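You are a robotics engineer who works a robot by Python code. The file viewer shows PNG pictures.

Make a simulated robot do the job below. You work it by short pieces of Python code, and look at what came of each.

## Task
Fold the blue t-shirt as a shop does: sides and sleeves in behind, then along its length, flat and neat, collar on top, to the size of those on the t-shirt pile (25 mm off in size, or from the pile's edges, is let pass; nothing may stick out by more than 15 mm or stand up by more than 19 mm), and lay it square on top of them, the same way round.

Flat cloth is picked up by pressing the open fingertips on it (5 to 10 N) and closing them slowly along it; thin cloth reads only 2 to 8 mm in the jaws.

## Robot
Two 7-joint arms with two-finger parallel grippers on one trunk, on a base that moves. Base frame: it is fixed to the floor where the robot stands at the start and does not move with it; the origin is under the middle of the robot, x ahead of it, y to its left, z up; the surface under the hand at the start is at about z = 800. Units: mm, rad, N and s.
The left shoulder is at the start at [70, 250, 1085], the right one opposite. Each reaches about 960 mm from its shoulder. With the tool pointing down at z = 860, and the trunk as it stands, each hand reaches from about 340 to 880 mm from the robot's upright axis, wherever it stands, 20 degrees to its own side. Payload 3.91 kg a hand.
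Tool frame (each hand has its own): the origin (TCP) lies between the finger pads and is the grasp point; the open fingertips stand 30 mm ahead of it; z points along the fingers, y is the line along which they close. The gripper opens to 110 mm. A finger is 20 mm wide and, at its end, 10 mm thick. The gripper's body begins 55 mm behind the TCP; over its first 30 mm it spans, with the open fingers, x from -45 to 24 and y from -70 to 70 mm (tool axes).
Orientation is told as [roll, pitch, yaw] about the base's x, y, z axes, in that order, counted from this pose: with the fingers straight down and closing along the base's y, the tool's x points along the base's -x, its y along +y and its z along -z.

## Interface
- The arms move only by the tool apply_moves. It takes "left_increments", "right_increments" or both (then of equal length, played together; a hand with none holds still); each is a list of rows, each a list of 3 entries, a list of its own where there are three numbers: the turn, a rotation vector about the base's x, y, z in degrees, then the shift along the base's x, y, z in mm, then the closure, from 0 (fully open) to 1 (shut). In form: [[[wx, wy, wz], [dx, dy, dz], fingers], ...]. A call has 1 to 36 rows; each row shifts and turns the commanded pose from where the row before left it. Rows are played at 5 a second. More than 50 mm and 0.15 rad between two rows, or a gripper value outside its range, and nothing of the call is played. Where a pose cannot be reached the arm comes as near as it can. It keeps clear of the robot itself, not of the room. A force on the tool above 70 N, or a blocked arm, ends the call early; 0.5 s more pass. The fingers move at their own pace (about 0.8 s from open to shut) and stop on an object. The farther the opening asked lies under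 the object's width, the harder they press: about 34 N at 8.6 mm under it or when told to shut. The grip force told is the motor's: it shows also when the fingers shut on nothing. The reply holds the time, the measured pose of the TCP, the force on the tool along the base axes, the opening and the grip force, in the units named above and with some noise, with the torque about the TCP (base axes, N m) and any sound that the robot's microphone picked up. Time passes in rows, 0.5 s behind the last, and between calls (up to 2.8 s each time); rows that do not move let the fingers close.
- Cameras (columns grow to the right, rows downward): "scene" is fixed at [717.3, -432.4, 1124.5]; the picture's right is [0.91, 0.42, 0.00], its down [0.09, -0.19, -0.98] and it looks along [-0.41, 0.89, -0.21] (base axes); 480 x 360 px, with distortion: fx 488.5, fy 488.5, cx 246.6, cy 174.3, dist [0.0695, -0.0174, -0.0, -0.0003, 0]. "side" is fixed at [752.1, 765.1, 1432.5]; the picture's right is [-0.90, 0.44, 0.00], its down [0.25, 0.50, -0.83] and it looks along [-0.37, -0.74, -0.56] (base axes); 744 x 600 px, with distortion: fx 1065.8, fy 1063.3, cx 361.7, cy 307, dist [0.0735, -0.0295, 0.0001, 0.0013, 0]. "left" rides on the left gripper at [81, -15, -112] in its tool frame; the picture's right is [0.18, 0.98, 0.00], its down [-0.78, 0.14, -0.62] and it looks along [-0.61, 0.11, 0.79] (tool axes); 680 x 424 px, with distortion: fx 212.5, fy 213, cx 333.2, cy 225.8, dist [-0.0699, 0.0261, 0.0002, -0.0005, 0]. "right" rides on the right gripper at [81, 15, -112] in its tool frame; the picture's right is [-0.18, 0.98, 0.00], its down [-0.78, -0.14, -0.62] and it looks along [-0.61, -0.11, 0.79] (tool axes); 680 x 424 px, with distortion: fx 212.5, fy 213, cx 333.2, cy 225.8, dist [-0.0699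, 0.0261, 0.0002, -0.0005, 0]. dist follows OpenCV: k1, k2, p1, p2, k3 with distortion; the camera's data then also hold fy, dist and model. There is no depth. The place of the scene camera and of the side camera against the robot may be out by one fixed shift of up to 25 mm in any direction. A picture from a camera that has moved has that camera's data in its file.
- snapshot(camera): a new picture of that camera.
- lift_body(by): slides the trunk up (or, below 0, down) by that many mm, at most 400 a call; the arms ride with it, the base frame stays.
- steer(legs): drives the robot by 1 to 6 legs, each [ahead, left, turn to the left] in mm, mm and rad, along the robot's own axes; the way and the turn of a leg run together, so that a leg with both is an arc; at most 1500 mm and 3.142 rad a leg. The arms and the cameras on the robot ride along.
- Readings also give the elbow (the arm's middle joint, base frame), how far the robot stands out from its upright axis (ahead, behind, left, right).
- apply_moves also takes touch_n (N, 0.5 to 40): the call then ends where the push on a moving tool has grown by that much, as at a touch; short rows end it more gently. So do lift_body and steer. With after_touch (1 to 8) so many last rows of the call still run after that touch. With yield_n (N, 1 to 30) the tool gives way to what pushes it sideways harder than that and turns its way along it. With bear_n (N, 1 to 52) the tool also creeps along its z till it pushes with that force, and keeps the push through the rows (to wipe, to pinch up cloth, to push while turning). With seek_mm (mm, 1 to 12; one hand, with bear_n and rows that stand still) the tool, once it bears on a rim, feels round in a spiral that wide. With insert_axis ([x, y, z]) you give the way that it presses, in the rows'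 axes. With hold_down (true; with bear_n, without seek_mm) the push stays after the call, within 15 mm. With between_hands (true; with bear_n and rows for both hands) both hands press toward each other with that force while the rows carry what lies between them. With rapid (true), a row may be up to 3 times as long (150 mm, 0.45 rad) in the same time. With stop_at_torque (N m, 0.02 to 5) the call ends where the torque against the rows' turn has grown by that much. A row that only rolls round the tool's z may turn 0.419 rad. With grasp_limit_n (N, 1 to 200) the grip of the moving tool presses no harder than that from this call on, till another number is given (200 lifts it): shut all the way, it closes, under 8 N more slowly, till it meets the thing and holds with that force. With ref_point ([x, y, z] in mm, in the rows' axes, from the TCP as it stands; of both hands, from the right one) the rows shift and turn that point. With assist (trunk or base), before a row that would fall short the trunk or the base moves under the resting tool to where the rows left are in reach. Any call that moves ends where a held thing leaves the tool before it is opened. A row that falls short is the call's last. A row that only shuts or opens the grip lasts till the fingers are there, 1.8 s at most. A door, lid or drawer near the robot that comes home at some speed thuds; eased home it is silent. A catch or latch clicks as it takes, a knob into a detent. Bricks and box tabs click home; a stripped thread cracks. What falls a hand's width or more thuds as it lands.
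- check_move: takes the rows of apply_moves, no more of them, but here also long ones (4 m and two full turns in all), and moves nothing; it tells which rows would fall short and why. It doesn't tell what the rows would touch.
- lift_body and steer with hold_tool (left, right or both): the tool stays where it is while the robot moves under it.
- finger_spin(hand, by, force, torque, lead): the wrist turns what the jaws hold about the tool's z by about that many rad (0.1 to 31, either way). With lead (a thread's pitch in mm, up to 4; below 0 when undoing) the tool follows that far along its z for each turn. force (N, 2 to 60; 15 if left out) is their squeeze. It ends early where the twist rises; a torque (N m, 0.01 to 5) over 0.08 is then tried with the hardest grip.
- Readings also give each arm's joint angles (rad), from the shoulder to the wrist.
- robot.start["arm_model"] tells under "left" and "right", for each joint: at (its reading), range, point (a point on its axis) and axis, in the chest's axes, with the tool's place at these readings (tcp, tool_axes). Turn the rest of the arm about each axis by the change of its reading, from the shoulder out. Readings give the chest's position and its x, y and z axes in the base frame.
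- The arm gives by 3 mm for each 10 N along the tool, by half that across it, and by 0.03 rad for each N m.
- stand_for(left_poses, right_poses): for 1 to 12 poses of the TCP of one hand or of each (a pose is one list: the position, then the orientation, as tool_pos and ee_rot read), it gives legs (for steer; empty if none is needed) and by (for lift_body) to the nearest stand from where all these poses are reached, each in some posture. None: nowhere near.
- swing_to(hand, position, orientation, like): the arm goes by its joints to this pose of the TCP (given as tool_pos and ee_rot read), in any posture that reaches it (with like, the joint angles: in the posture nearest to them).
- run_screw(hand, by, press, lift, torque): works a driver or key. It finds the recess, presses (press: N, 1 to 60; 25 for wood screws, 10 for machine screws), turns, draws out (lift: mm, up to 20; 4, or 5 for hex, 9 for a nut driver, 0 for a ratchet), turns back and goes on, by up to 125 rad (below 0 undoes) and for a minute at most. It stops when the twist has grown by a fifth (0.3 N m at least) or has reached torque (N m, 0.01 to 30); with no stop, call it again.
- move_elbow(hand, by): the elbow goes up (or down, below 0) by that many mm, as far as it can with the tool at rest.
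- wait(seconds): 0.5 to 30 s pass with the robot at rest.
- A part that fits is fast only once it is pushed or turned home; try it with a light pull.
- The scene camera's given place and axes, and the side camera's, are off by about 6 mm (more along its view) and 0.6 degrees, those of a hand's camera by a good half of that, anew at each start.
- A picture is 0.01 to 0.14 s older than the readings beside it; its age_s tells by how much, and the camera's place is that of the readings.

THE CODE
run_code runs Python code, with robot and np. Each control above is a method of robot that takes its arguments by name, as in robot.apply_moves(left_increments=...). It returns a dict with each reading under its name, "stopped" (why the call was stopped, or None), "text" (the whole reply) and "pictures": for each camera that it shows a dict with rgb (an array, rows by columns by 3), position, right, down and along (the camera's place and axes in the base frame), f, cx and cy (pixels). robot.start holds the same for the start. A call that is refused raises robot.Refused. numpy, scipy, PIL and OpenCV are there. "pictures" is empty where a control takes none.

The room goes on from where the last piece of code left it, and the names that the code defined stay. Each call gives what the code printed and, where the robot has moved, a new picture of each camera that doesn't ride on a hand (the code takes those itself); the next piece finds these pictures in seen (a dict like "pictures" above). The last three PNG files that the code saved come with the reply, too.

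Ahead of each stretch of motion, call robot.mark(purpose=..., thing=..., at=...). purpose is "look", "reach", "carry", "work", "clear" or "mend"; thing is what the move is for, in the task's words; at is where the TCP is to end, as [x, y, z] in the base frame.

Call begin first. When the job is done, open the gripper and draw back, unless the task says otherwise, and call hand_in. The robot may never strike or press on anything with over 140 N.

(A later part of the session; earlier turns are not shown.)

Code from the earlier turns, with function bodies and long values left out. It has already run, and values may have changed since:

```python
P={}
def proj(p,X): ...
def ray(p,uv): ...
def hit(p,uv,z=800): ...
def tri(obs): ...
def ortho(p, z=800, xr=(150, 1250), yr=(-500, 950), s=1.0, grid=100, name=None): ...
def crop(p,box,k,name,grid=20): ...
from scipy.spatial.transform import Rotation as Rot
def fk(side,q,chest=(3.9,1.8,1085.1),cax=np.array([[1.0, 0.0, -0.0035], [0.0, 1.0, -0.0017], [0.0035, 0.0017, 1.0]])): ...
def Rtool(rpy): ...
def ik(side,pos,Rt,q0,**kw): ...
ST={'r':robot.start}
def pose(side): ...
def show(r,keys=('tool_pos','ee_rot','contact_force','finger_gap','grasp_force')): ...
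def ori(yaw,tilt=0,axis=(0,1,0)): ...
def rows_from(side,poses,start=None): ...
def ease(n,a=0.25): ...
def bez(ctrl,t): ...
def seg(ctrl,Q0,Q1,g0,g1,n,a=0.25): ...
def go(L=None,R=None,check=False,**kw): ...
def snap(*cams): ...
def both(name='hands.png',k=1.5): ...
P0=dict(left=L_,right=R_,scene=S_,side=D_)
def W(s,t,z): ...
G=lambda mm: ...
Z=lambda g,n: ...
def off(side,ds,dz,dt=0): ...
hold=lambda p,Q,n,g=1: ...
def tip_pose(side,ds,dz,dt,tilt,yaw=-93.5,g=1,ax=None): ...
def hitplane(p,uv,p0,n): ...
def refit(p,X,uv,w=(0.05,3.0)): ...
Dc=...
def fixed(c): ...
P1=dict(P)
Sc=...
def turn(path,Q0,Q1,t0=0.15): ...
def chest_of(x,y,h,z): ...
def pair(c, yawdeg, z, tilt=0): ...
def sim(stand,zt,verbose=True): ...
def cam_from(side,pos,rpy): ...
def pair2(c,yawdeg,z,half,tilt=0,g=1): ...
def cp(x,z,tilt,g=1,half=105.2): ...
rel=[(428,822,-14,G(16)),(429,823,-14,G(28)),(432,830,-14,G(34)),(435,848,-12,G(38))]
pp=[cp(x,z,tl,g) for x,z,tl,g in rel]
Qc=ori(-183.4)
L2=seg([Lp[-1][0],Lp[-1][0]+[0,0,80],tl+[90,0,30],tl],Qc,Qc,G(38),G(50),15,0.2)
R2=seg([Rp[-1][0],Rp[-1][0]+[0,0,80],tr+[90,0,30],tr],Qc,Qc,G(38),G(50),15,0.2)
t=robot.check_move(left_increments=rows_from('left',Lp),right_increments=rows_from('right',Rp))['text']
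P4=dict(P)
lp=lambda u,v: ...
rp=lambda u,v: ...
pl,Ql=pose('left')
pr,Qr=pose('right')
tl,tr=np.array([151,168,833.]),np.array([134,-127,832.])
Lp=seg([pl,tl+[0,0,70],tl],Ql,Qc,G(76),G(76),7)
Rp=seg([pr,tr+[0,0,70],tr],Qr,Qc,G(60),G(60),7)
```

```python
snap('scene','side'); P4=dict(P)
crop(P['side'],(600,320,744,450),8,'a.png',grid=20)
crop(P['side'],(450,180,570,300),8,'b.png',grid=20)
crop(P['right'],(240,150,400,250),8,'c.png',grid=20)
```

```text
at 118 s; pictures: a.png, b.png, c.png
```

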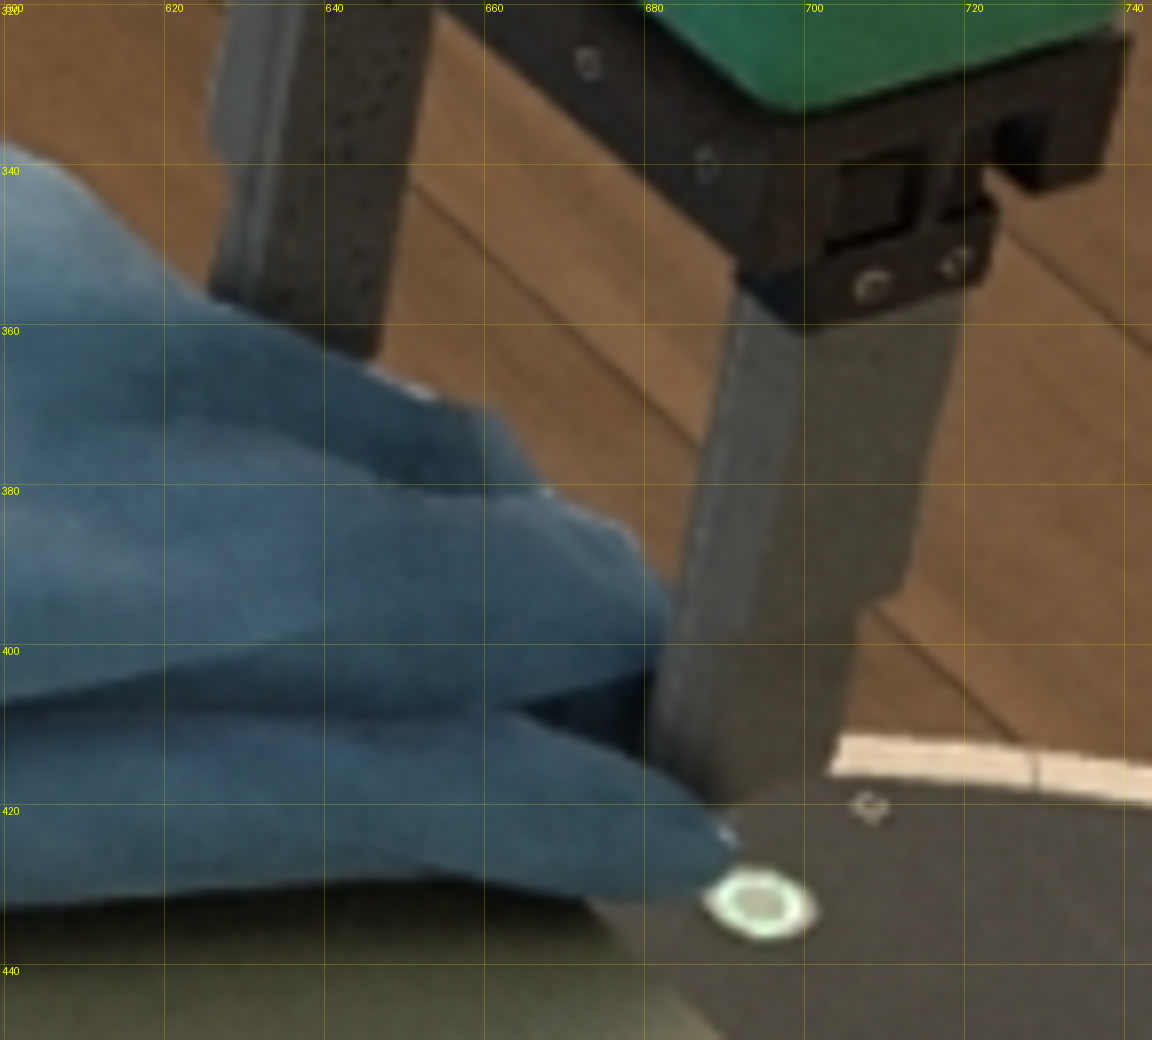

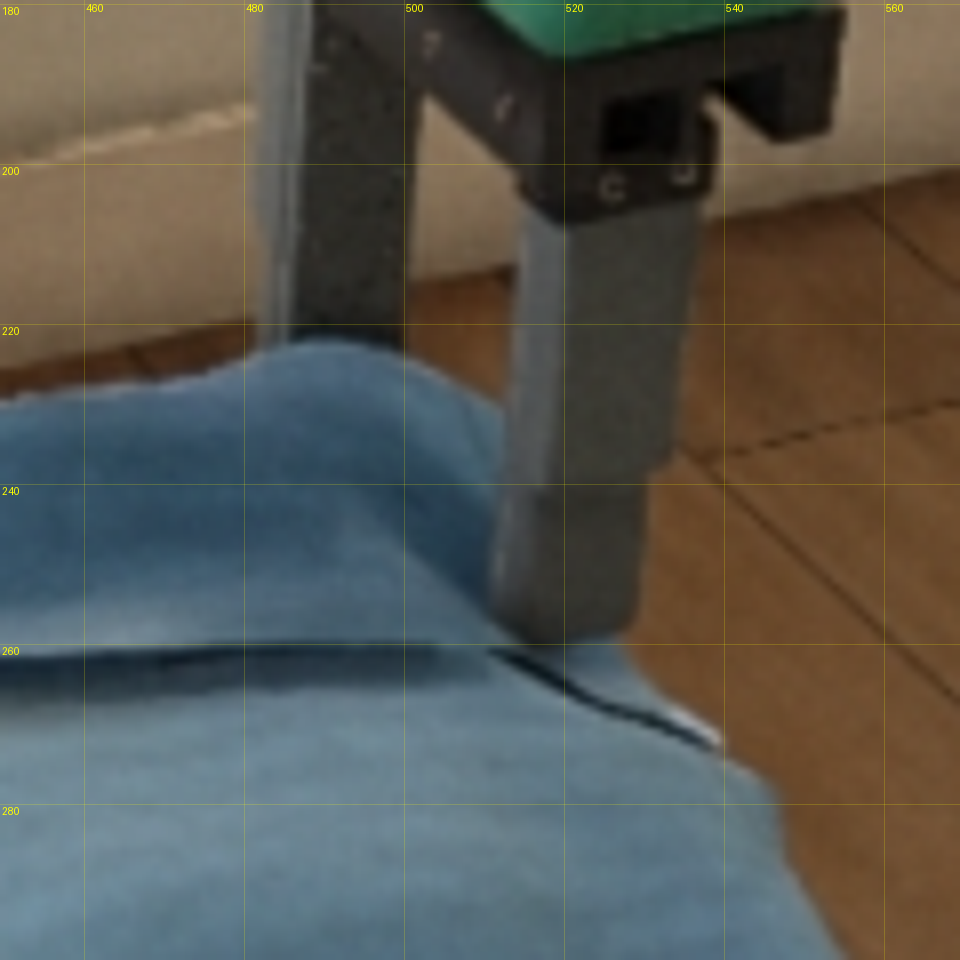

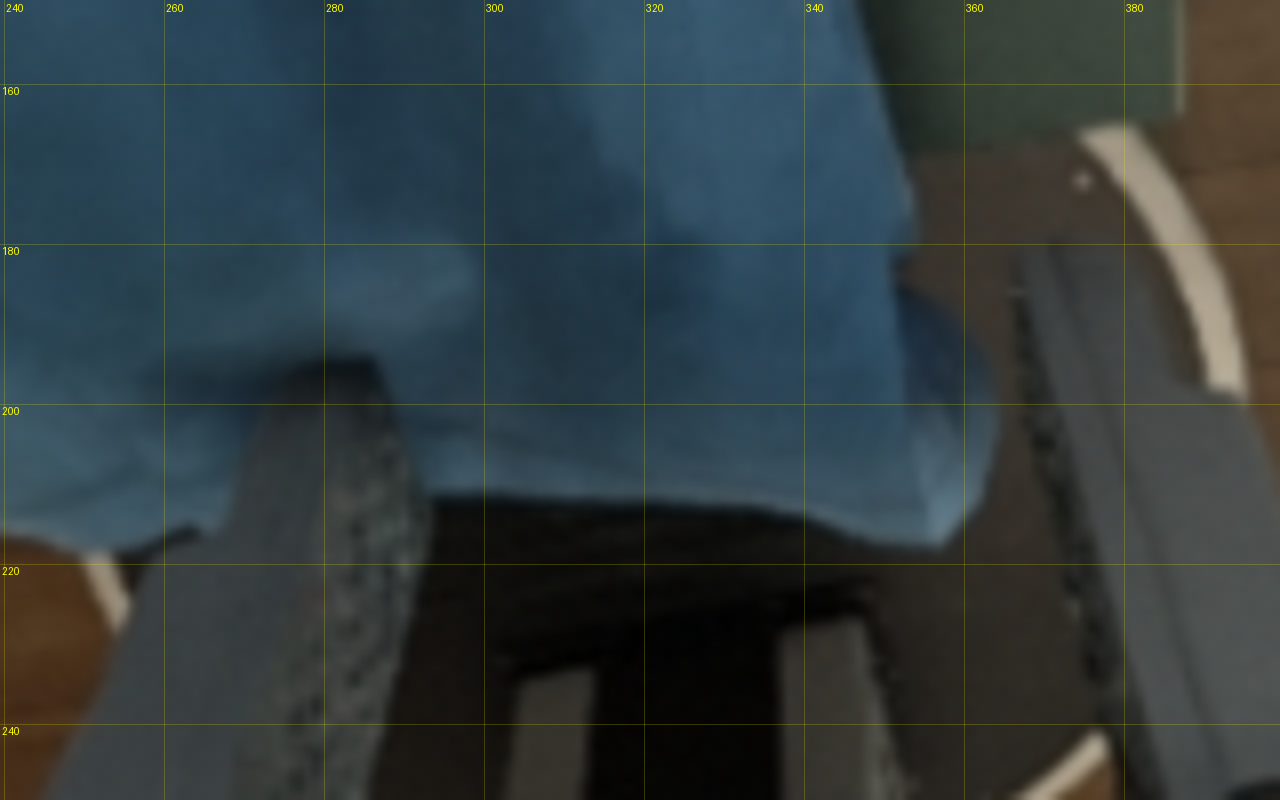

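```python
pl,Ql=pose('left');pr,Qr=pose('right')
Lp=[(pl+[0.2*i,0,-0.5*i],Qc,G(76*(1-i/8))) for i in range(1,9)]; Rp=[(pr+[0.2*i,0,-0.4*i],Qc,G(60*(1-i/8))) for i in range(1,9)]
Lp+=hold(Lp[-1][0],Qc,2); Rp+=hold(Rp[-1][0],Qc,2)
r=go(Lp,Rp)
if min(r['left_finger_gap'],r['right_finger_gap'])>1:
    pl,Ql=pose('left');pr,Qr=pose('right')
    r=go(seg([pl,pl+[4,0,40],pl+[22,-1,80]],Ql,Qc,1,1,6),seg([pr,pr+[4,0,40],pr+[22,-1,80]],Qr,Qc,1,1,6))
both()
```

```text
stopped None t 122.1
left tool_pos=[152.2, 167.9, 829.0] ee_rot=[0.003, 0.0, 3.082] contact_force=[-0.6, 0.1, 0.9] finger_gap=4.9 grasp_force=21.3
right tool_pos=[135.4, -127.6, 829.3] ee_rot=[0.0, 0.0, 3.082] contact_force=[-1.1, 0.5, 1.7] finger_gap=3.8 grasp_force=34.6
stopped None t 124.1
left tool_pos=[174.2, 167.3, 908.5] ee_rot=[0.003, -0.002, 3.082] contact_force=[-0.1, -0.2, -0.6] finger_gap=4.9 grasp_force=20.4
right tool_pos=[158.1, -128.3, 908.6] ee_rot=[0.0, 0.0, 3.082] contact_force=[0.0, 0.7, 0.1] finger_gap=3.8 grasp_force=33.6
at 124 s; pictures: scene, side, hands.png
```

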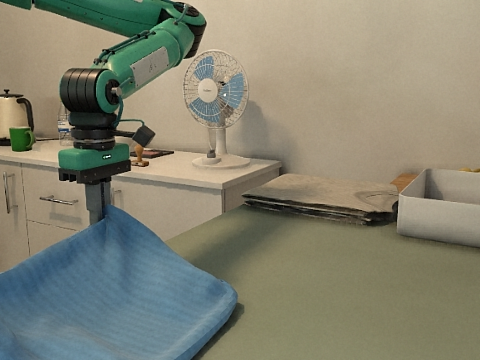

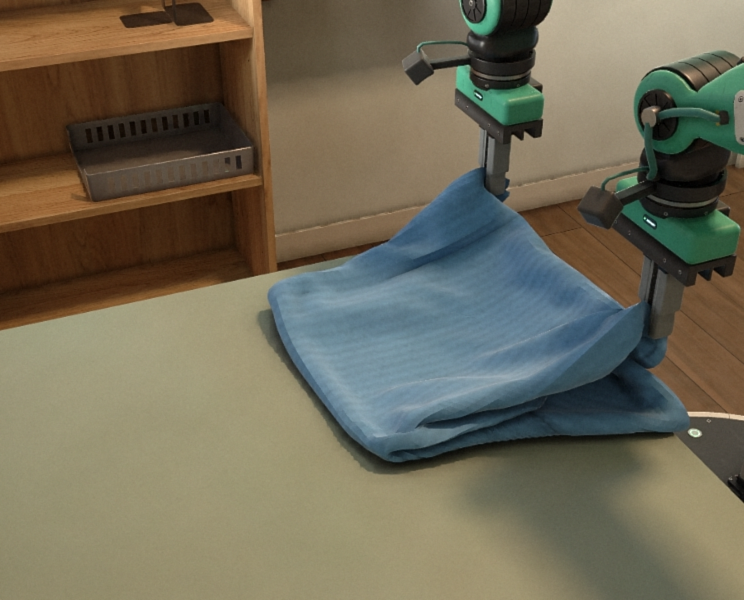

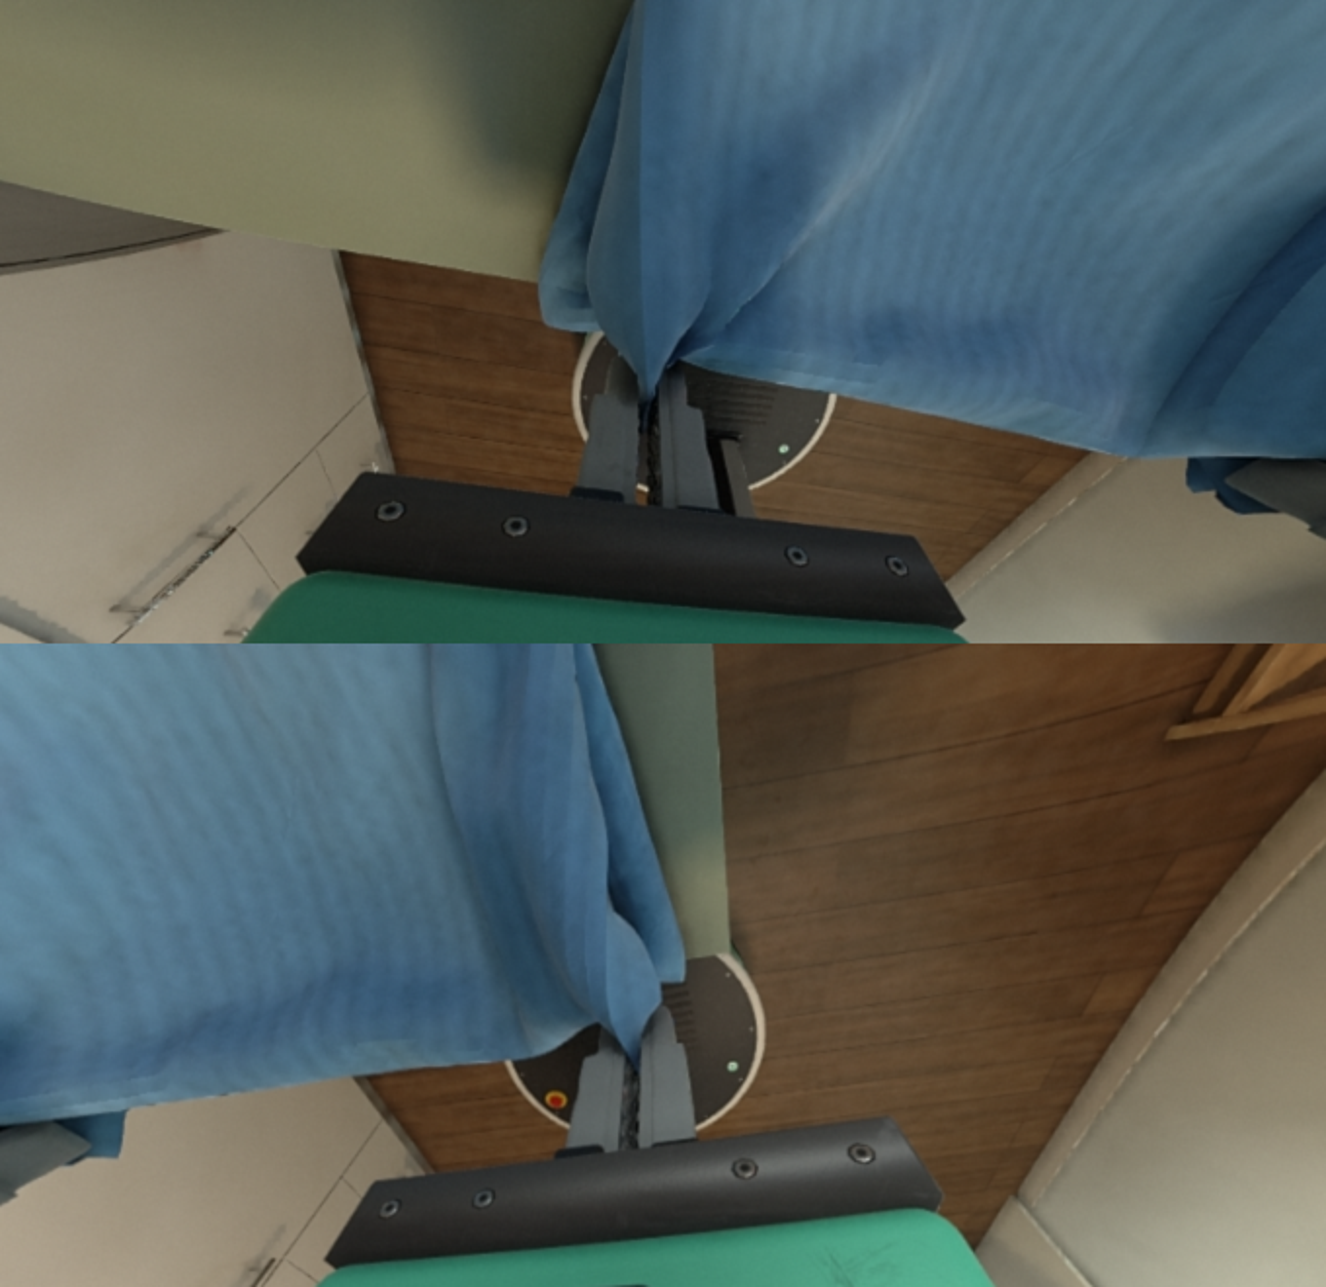

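```python
def hp(x,h,half=150,g=1,y0=23):
    a=np.radians(-3.4); eb=np.array([-np.sin(a),np.cos(a),0]); m=np.array([x,y0-(x-116)*np.tan(np.radians(3.4)),832+h]); return (m+half*eb,Qc,g),(m-half*eb,Qc,g)
def run_pairs(pp,**kw):
    Lp,Rp=[p[0] for p in pp],[p[1] for p in pp]
    t=robot.check_move(left_increments=rows_from('left',Lp),right_increments=rows_from('right',Rp))['text']
    if 'every row' not in t: print(t); raise SystemExit
    return go(Lp,Rp,**kw)
robot.mark(purpose='mend',thing='blue t-shirt, open the hem half',at=[775,140,845])
r=run_pairs([hp(x,h) for x,h in[(174,92),(192,122),(216,155),(244,187),(274,216),(302,238),(322,250),(332,254)]])
r=robot.steer(legs=[[238,0,0]]); ST['r']=r; show(r); print(r['robot x, y, heading'])
both()
```

```text
stopped None t 126.3
left tool_pos=[341.3, 158.8, 1085.8] ee_rot=[-0.007, 0.004, 3.08] contact_force=[-0.6, -0.2, -0.4] finger_gap=4.9 grasp_force=20.7
right tool_pos=[322.8, -140.3, 1086.1] ee_rot=[-0.001, 0.002, 3.086] contact_force=[-0.1, 0.6, 0.0] finger_gap=3.8 grasp_force=34.3
stopped None t 128.7
left tool_pos=[579.1, 159.0, 1087.1] ee_rot=[-0.004, 0.003, 3.082] contact_force=[-0.4, 0.0, -0.7] finger_gap=4.9 grasp_force=21.4
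right tool_pos=[560.8, -141.6, 1087.8] ee_rot=[-0.002, 0.005, 3.086] contact_force=[0.3, 0.3, 0.1] finger_gap=3.8 grasp_force=33.7
[2.1, 2.5, -0.005]
at 130 s; pictures: scene, side, hands.png
```

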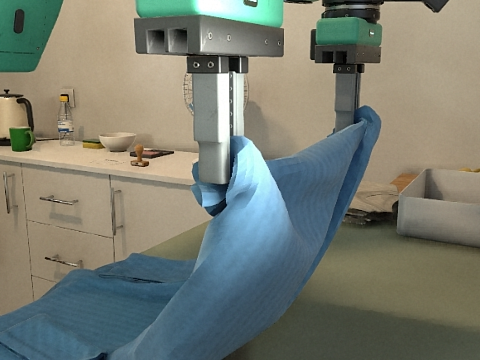

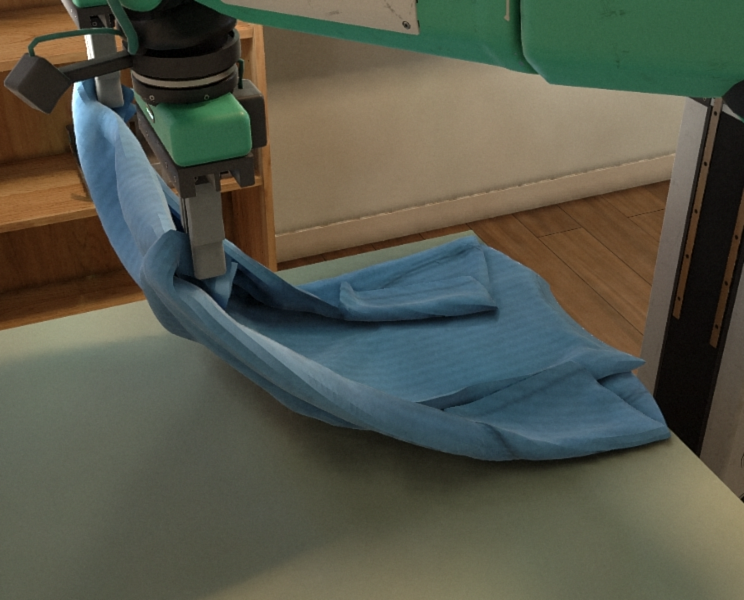

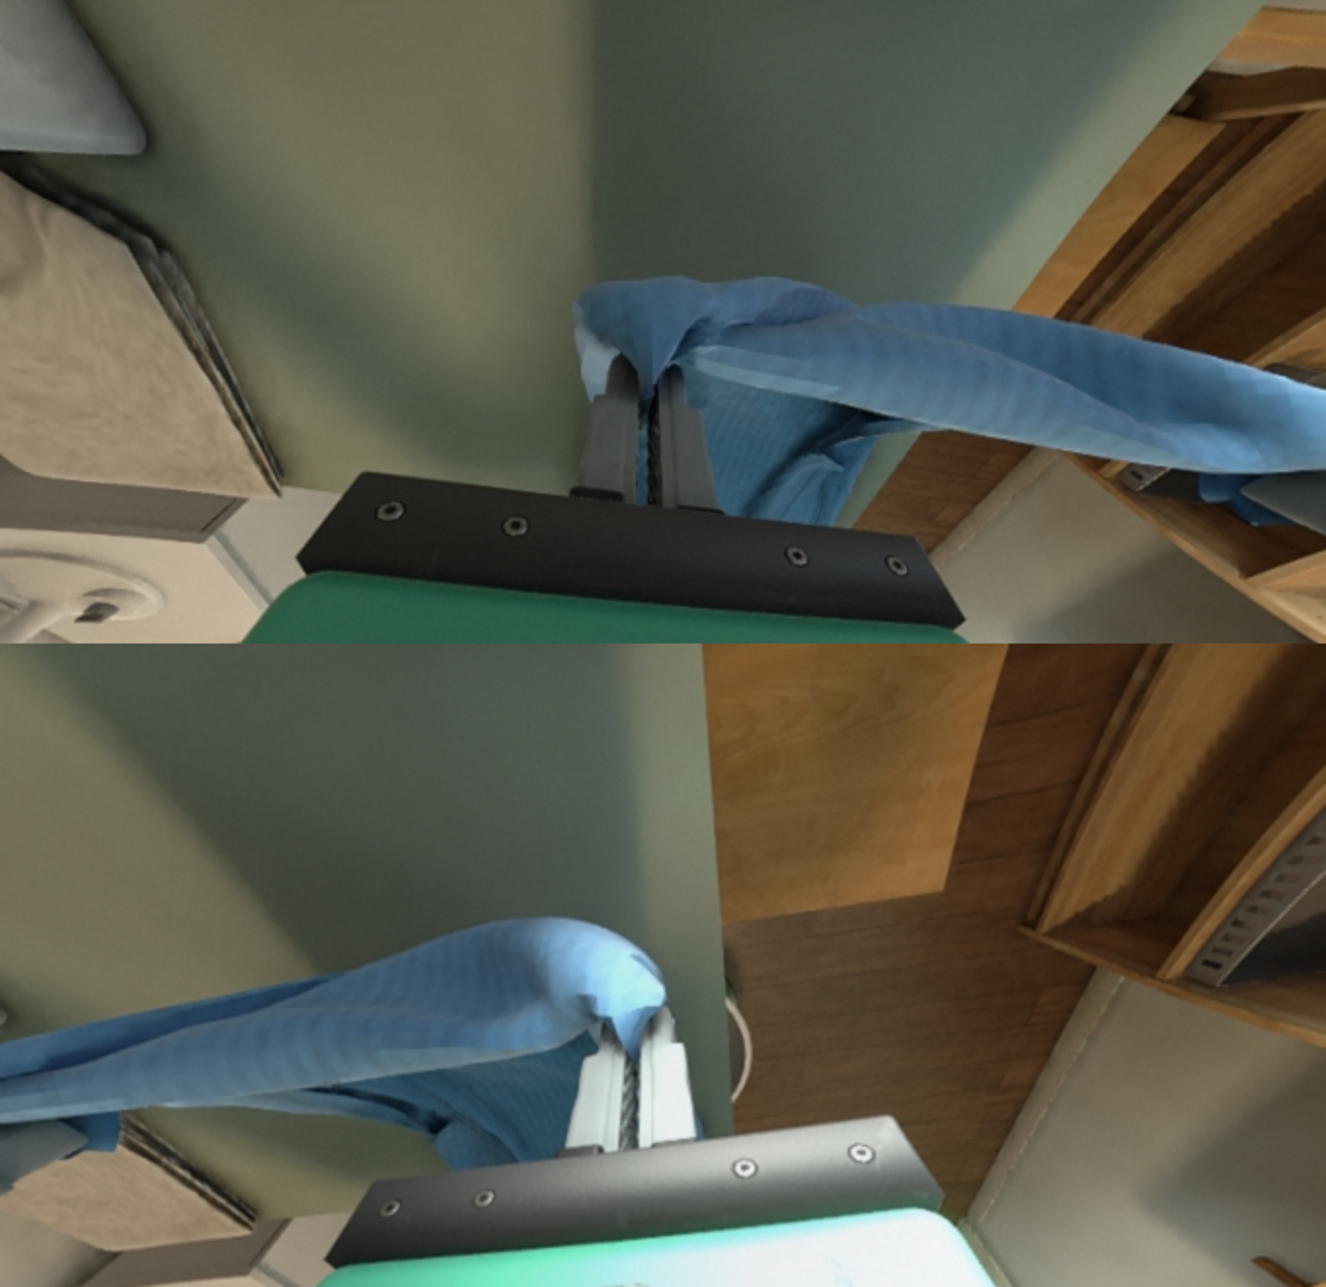

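```python
r=robot.lift_body(by=-130); ST['r']=r; show(r); print(r['chest position'])
def hp2(x,h,tilt,half=150,g=1,y0=33):
    a=np.radians(-3.4); eb=np.array([-np.sin(a),np.cos(a),0]); Q=ori(-183.4,tilt,eb)
    m=np.array([x,y0-(x-116)*np.tan(np.radians(3.4)),802+h])-30*Q.apply([0,0,-1]); return (m+half*eb,Q,g),(m-half*eb,Q,g)
r=run_pairs([hp2(*k) for k in[(584,120,1),(612,108,3),(644,92,6),(676,74,9),(704,57,12),(724,44,15),(736,36,17),(740,34,17)]])
both()
```

```text
stopped None t 132.0
left tool_pos=[581.6, 159.1, 957.2] ee_rot=[-0.004, 0.002, 3.082] contact_force=[-0.1, -0.3, -0.3] finger_gap=4.9 grasp_force=21.0
right tool_pos=[563.0, -141.1, 957.5] ee_rot=[-0.002, 0.003, 3.086] contact_force=[0.2, 0.6, 0.1] finger_gap=3.8 grasp_force=34.2
[6.3, -0.5, 1195.6]
stopped None t 135.1
left tool_pos=[757.8, 145.1, 863.6] ee_rot=[0.0, -0.297, 3.084] contact_force=[-1.0, -0.3, -0.1] finger_gap=4.9 grasp_force=20.6
right tool_pos=[740.4, -154.4, 863.3] ee_rot=[-0.002, -0.298, 3.082] contact_force=[0.0, 0.6, 0.2] finger_gap=3.8 grasp_force=34.0
at 136 s; pictures: scene, side, hands.png
```

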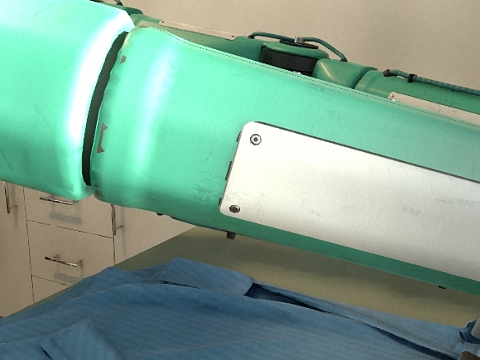

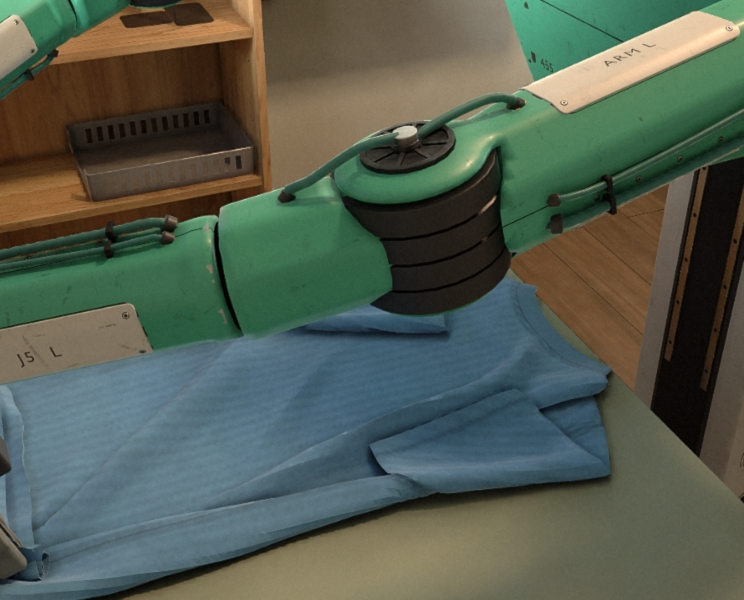

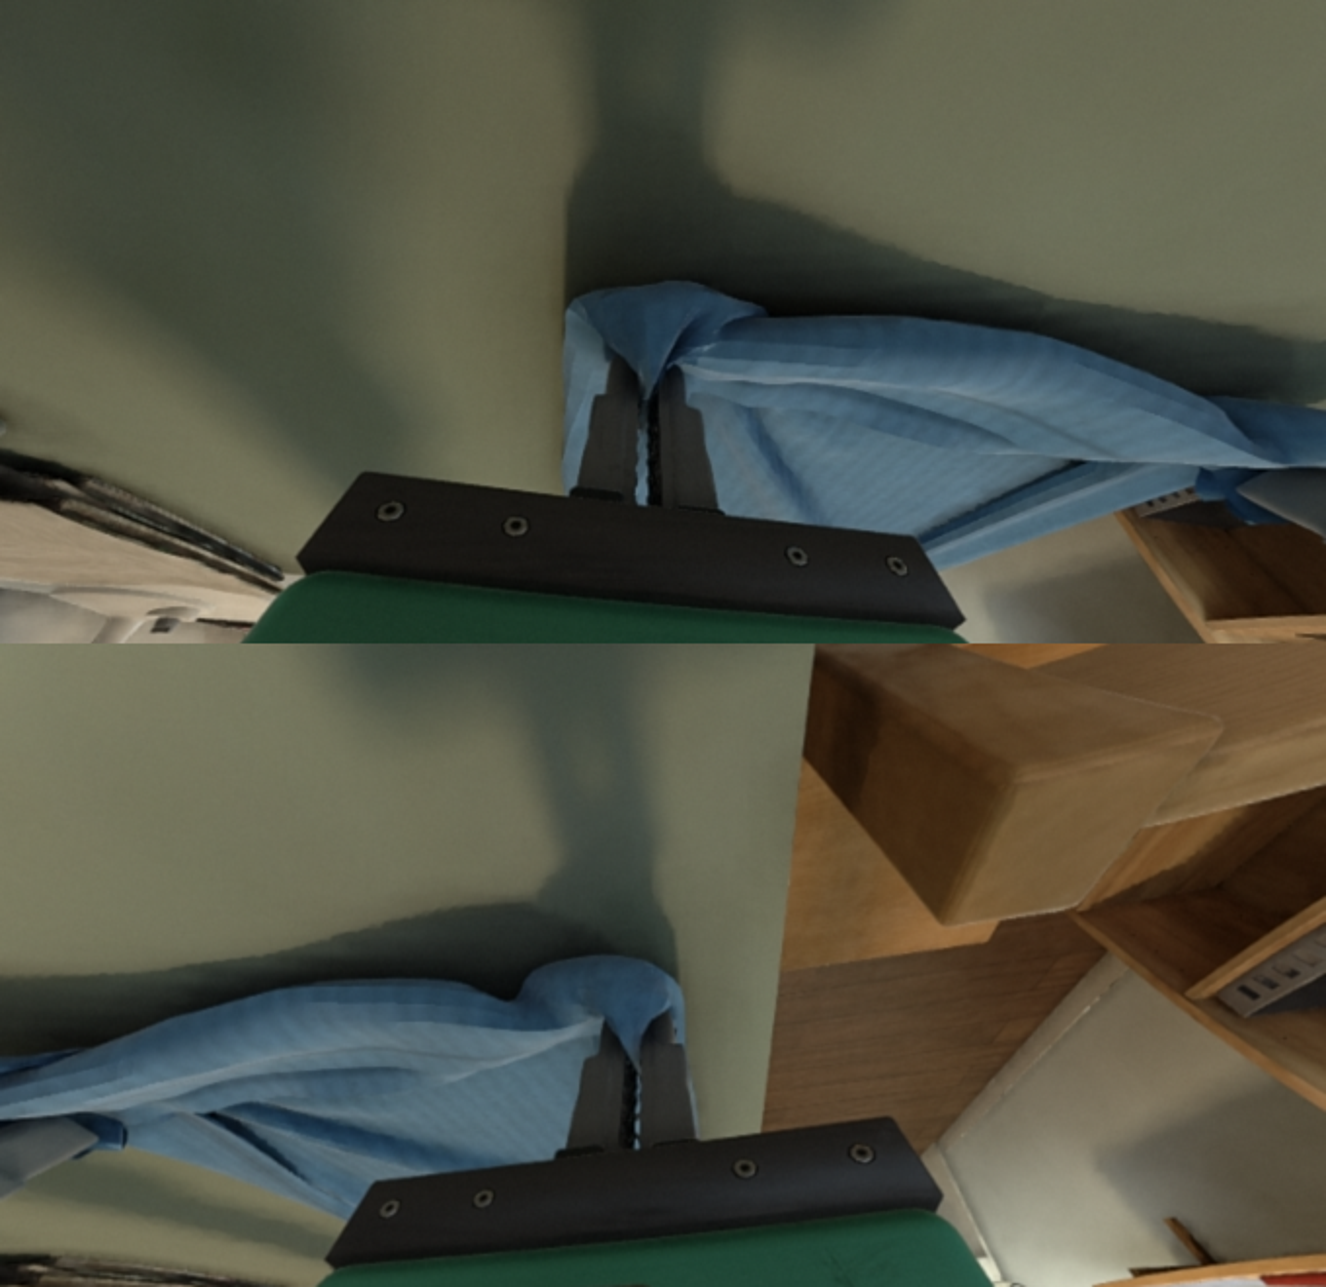

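```python
print('chair',[hit(P['right'],(u/1.95,(v-643)/1.95),z) for z in(860,900) for u,v in[(1015,775),(945,922)]])
rel=[(740,34,17,150,G(14)),(741,33,16,150,G(26)),(750,26,11,149,G(30)),(766,19,5,148,G(30)),(784,17,-1,147,G(30)),(800,20,-6,146,G(30)),(808,36,-8,144,G(30))]
pp=[hp2(*k) for k in rel]; Lp,Rp=[p[0] for p in pp],[p[1] for p in pp]
tl=np.array([700,190,1010.]);tr=np.array([560,-110,1040.])
Lp+=seg([Lp[-1][0],Lp[-1][0]+[0,0,90],tl],Lp[-1][1],Qc,G(30),G(40),9,0.25)
Rp+=seg([Rp[-1][0],Rp[-1][0]+[-10,15,110],tr],Rp[-1][1],Qc,G(30),G(40),9,0.25)
t=robot.check_move(left_increments=rows_from('left',Lp),right_increments=rows_from('right',Rp))['text']; print(t)
```

```text
chair [array([ 805.91, -241.26,  860.  ]), array([ 774.38, -239.13,  860.  ]), array([ 826.09, -211.1 ,  900.  ]), array([ 809.09, -209.95,  900.  ])]
every row is in reach
at 137 s; pictures: scene, side
```

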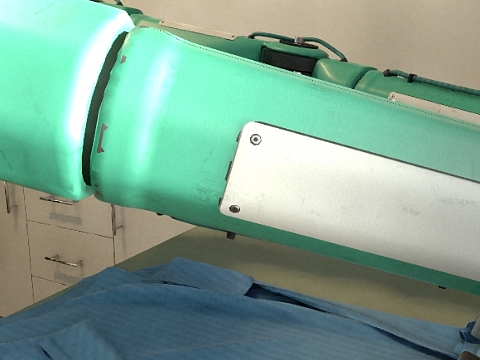

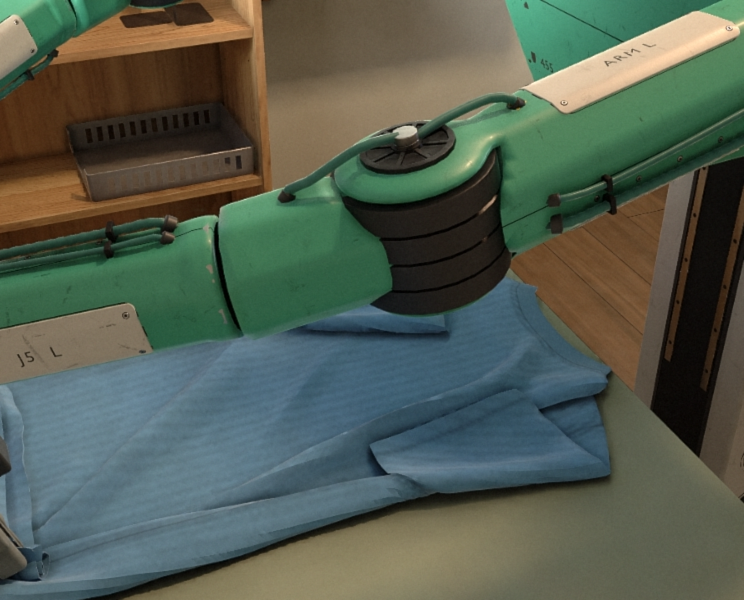

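```python
c99r=cam_from('right',[110.0,-75.5,1082.5],[0,-0.005,-1.633]); c99l=cam_from('left',[122.6,135.1,1081.8],[-0.002,0,-1.632])
c50r=cam_from('right',[375.0,-89.1,1075.1],[-0.003,-0.004,-1.627]); c58r=cam_from('right',[356.1,-87.8,1042.3],[-0.174,0.002,-1.621])
cur=P['right']
for nm,o in {'a':[(cur,(945/1.95,(922-643)/1.95)),(c50r,(1040/1.95,(940-643)/1.95))],'b':[(cur,(945/1.95,(922-643)/1.95)),(c99l,(1000/1.95,541/1.95))],
 'c':[(c99r,(1180/1.95,(1197-643)/1.95)),(c99l,(1050/1.95,597/1.95)),(c50r,(1120/1.95,(1010-643)/1.95))]}.items(): print(nm,tri(o))
crop(P1['right'],(420,120,680,330),4,'a.png',grid=20); crop(P0['right'],(90,150,300,280),5,'b.png',grid=20)
```

```text
a (array([ 738.49, -245.58,  807.39]), [np.float64(25.94722924037769), np.float64(25.947229240377876)])
b (array([ 736.71, -255.52,  798.11]), [np.float64(23.48610987381116), np.float64(23.486109873811237)])
c (array([ 272.38,   21.37, 1167.67]), [np.float64(114.45047502674156), np.float64(93.68275161872737), np.float64(95.05171234539257)])
at 137 s; pictures: a.png, b.png
```

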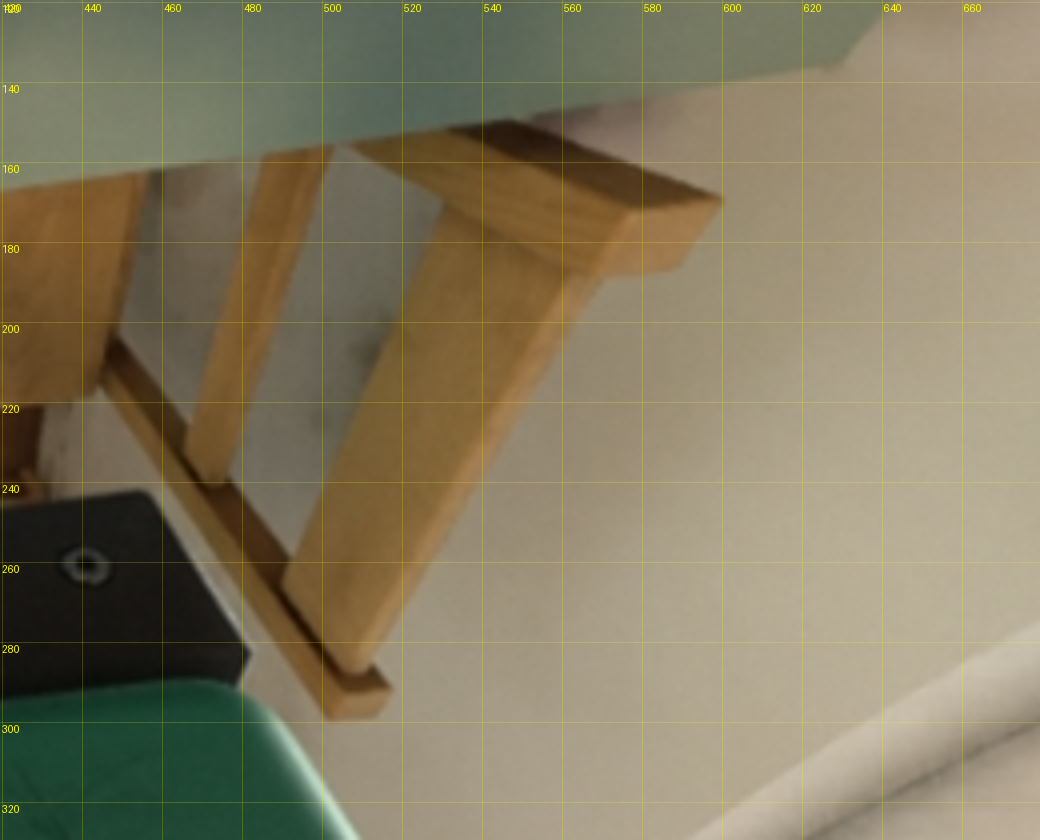

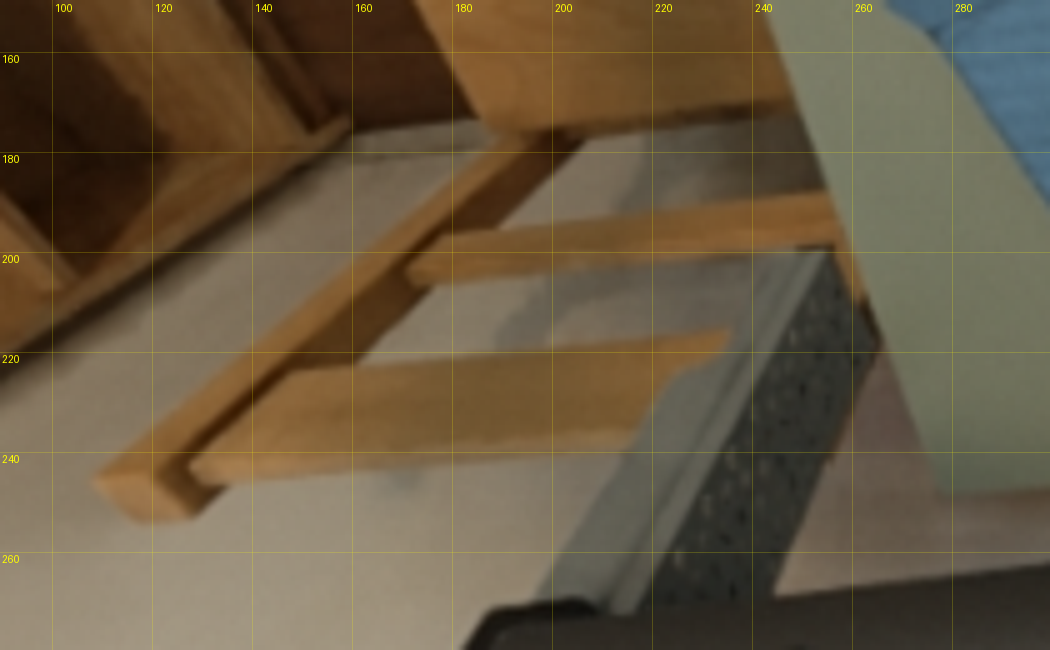

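```python
print(tri([(cur,(484.6,143)),(P1['right'],(577,172))]),tri([(cur,(520.5,67.7)),(P1['right'],(600,169))]))
```

```text
(array([ 768.91, -244.59,  854.24]), [np.float64(1.0368750796246344), np.float64(1.0368750796245343)]) (array([ 802.51, -247.4 ,  853.99]), [np.float64(1.2864005079394512), np.float64(1.2864005079395404)])
at 137 s; pictures: none, as the robot has not moved
```

```python
robot.mark(purpose='mend',thing='blue t-shirt, let the hem go',at=tl.tolist())
r=go(Lp,Rp); both()
ortho(P['left'],z=808,xr=(150,900),yr=(-230,330),s=1.6,grid=50,name='a.png')
ortho(P['right'],z=808,xr=(150,900),yr=(-230,330),s=1.6,grid=50,name='b.png')
```

```text
Traceback (most recent call last):
  File "code54", line 3, in <module>
    r=go(Lp,Rp); both()
  File "code7", line 31, in go
    r=robot.apply_moves(**a,**kw); ST['r']=r; show(r); return r
Refused: row 13 steps farther than a row can; nothing moved
at 137 s; pictures: scene, side
```

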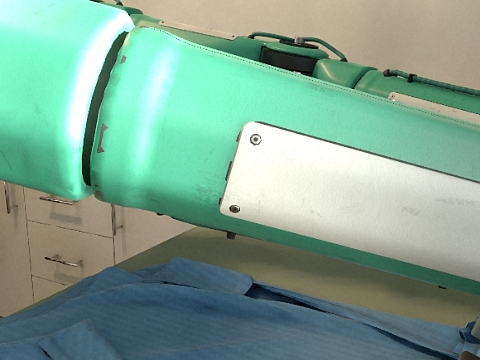

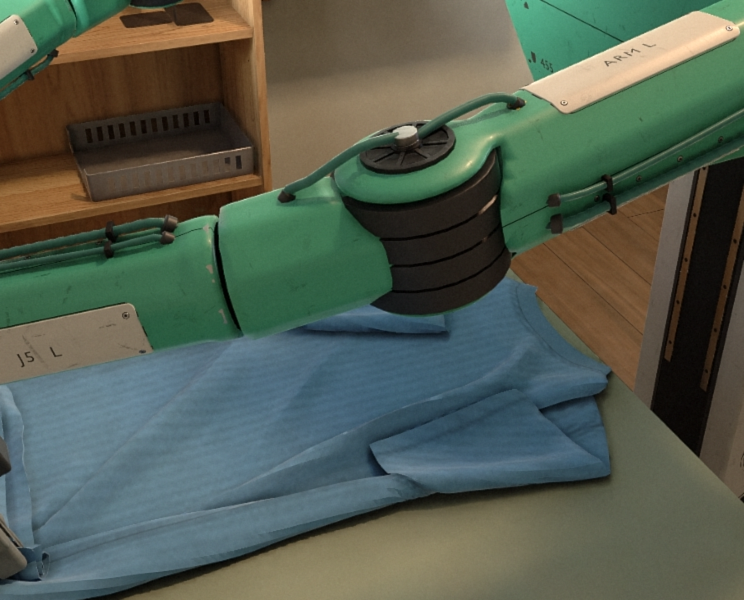

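```python
pp=[hp2(*k) for k in rel]; Lp,Rp=[p[0] for p in pp],[p[1] for p in pp]
tl=np.array([780,150,1000.]);tr=np.array([520,-60,1040.])
Lp+=seg([Lp[-1][0],Lp[-1][0]+[0,0,90],tl],Lp[-1][1],Qc,G(30),G(40),12,0.25)
Rp+=seg([Rp[-1][0],Rp[-1][0]+[-10,15,110],tr],Rp[-1][1],Qc,G(30),G(40),12,0.25)
t=robot.check_move(left_increments=rows_from('left',Lp),right_increments=rows_from('right',Rp))['text']; print(t)
if 'every row' in t:
    robot.mark(purpose='mend',thing='blue t-shirt, let the hem go',at=tl.tolist())
    r=go(Lp,Rp); both()
    ortho(P['left'],z=808,xr=(150,900),yr=(-230,330),s=1.6,grid=50,name='a.png')
    ortho(P['right'],z=808,xr=(150,900),yr=(-230,330),s=1.6,grid=50,name='b.png')
```

```text
every row is in reach
Traceback (most recent call last):
  File "code55", line 9, in <module>
    r=go(Lp,Rp); both()
  File "code7", line 31, in go
    r=robot.apply_moves(**a,**kw); ST['r']=r; show(r); return r
Refused: row 16 steps farther than a row can; nothing moved
at 137 s; pictures: scene, side
```

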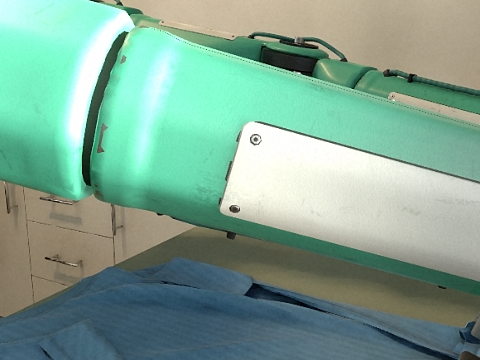

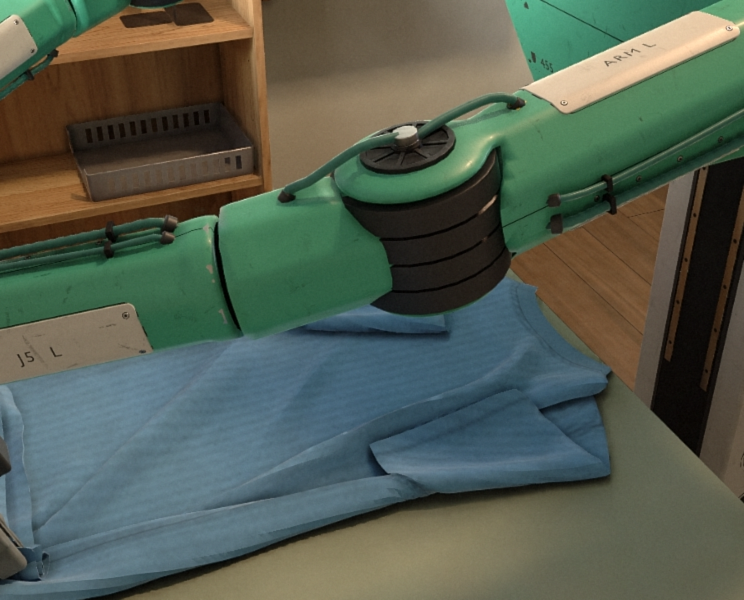

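```python
def seg(ctrl,Q0,Q1,g0,g1,n,a=0.25):
    rv=(Q1*Q0.inv()).as_rotvec(); T=np.linspace(0,1,200); C=np.array([bez(ctrl,t) for t in T]); S=np.r_[0,np.cumsum(np.linalg.norm(np.diff(C,axis=0),axis=1))]+1e-9*np.arange(200)
    return [(bez(ctrl,np.interp(t*S[-1],S,T)),Rot.from_rotvec(rv*t)*Q0,g0+(g1-g0)*t) for t in ease(n,a)]
def play(Lp=None,Rp=None,**kw):
    a={}
    if Lp is not None: a['left_increments']=rows_from('left',Lp)
    if Rp is not None: a['right_increments']=rows_from('right',Rp)
    for k,v in a.items():
        m=max(np.linalg.norm(x[1]) for x in v); w=max(np.linalg.norm(x[0]) for x in v)
        if m>49.5 or w>8.5: print('too long',k,m,w); return None
    t=robot.check_move(**a)['text']
    if 'every row' not in t: print(t); return None
    return go(Lp,Rp,**kw)
pp=[hp2(*k) for k in rel]; Lp,Rp=[p[0] for p in pp],[p[1] for p in pp]
Lp+=seg([Lp[-1][0],Lp[-1][0]+[0,0,90],tl],Lp[-1][1],Qc,G(30),G(40),12,0.25)
Rp+=seg([Rp[-1][0],Rp[-1][0]+[-10,15,110],tr],Rp[-1][1],Qc,G(30),G(40),12,0.25)
if play(Lp,Rp):
    both()
    ortho(P['left'],z=808,xr=(150,900),yr=(-230,330),s=1.6,grid=50,name='a.png')
    ortho(P['right'],z=808,xr=(150,900),yr=(-230,330),s=1.6,grid=50,name='b.png')
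```

```text
stopped None t 141.8
left tool_pos=[779.4, 149.9, 999.9] ee_rot=[-0.002, 0.0, 3.08] contact_force=[-0.2, 0.0, -0.2] finger_gap=39.1 grasp_force=0.0
right tool_pos=[519.4, -61.1, 1040.7] ee_rot=[0.0, 0.002, 3.082] contact_force=[-0.1, 0.2, 0.1] finger_gap=38.8 grasp_force=0.0
at 142 s; pictures: scene, side, hands.png, a.png, b.png
```

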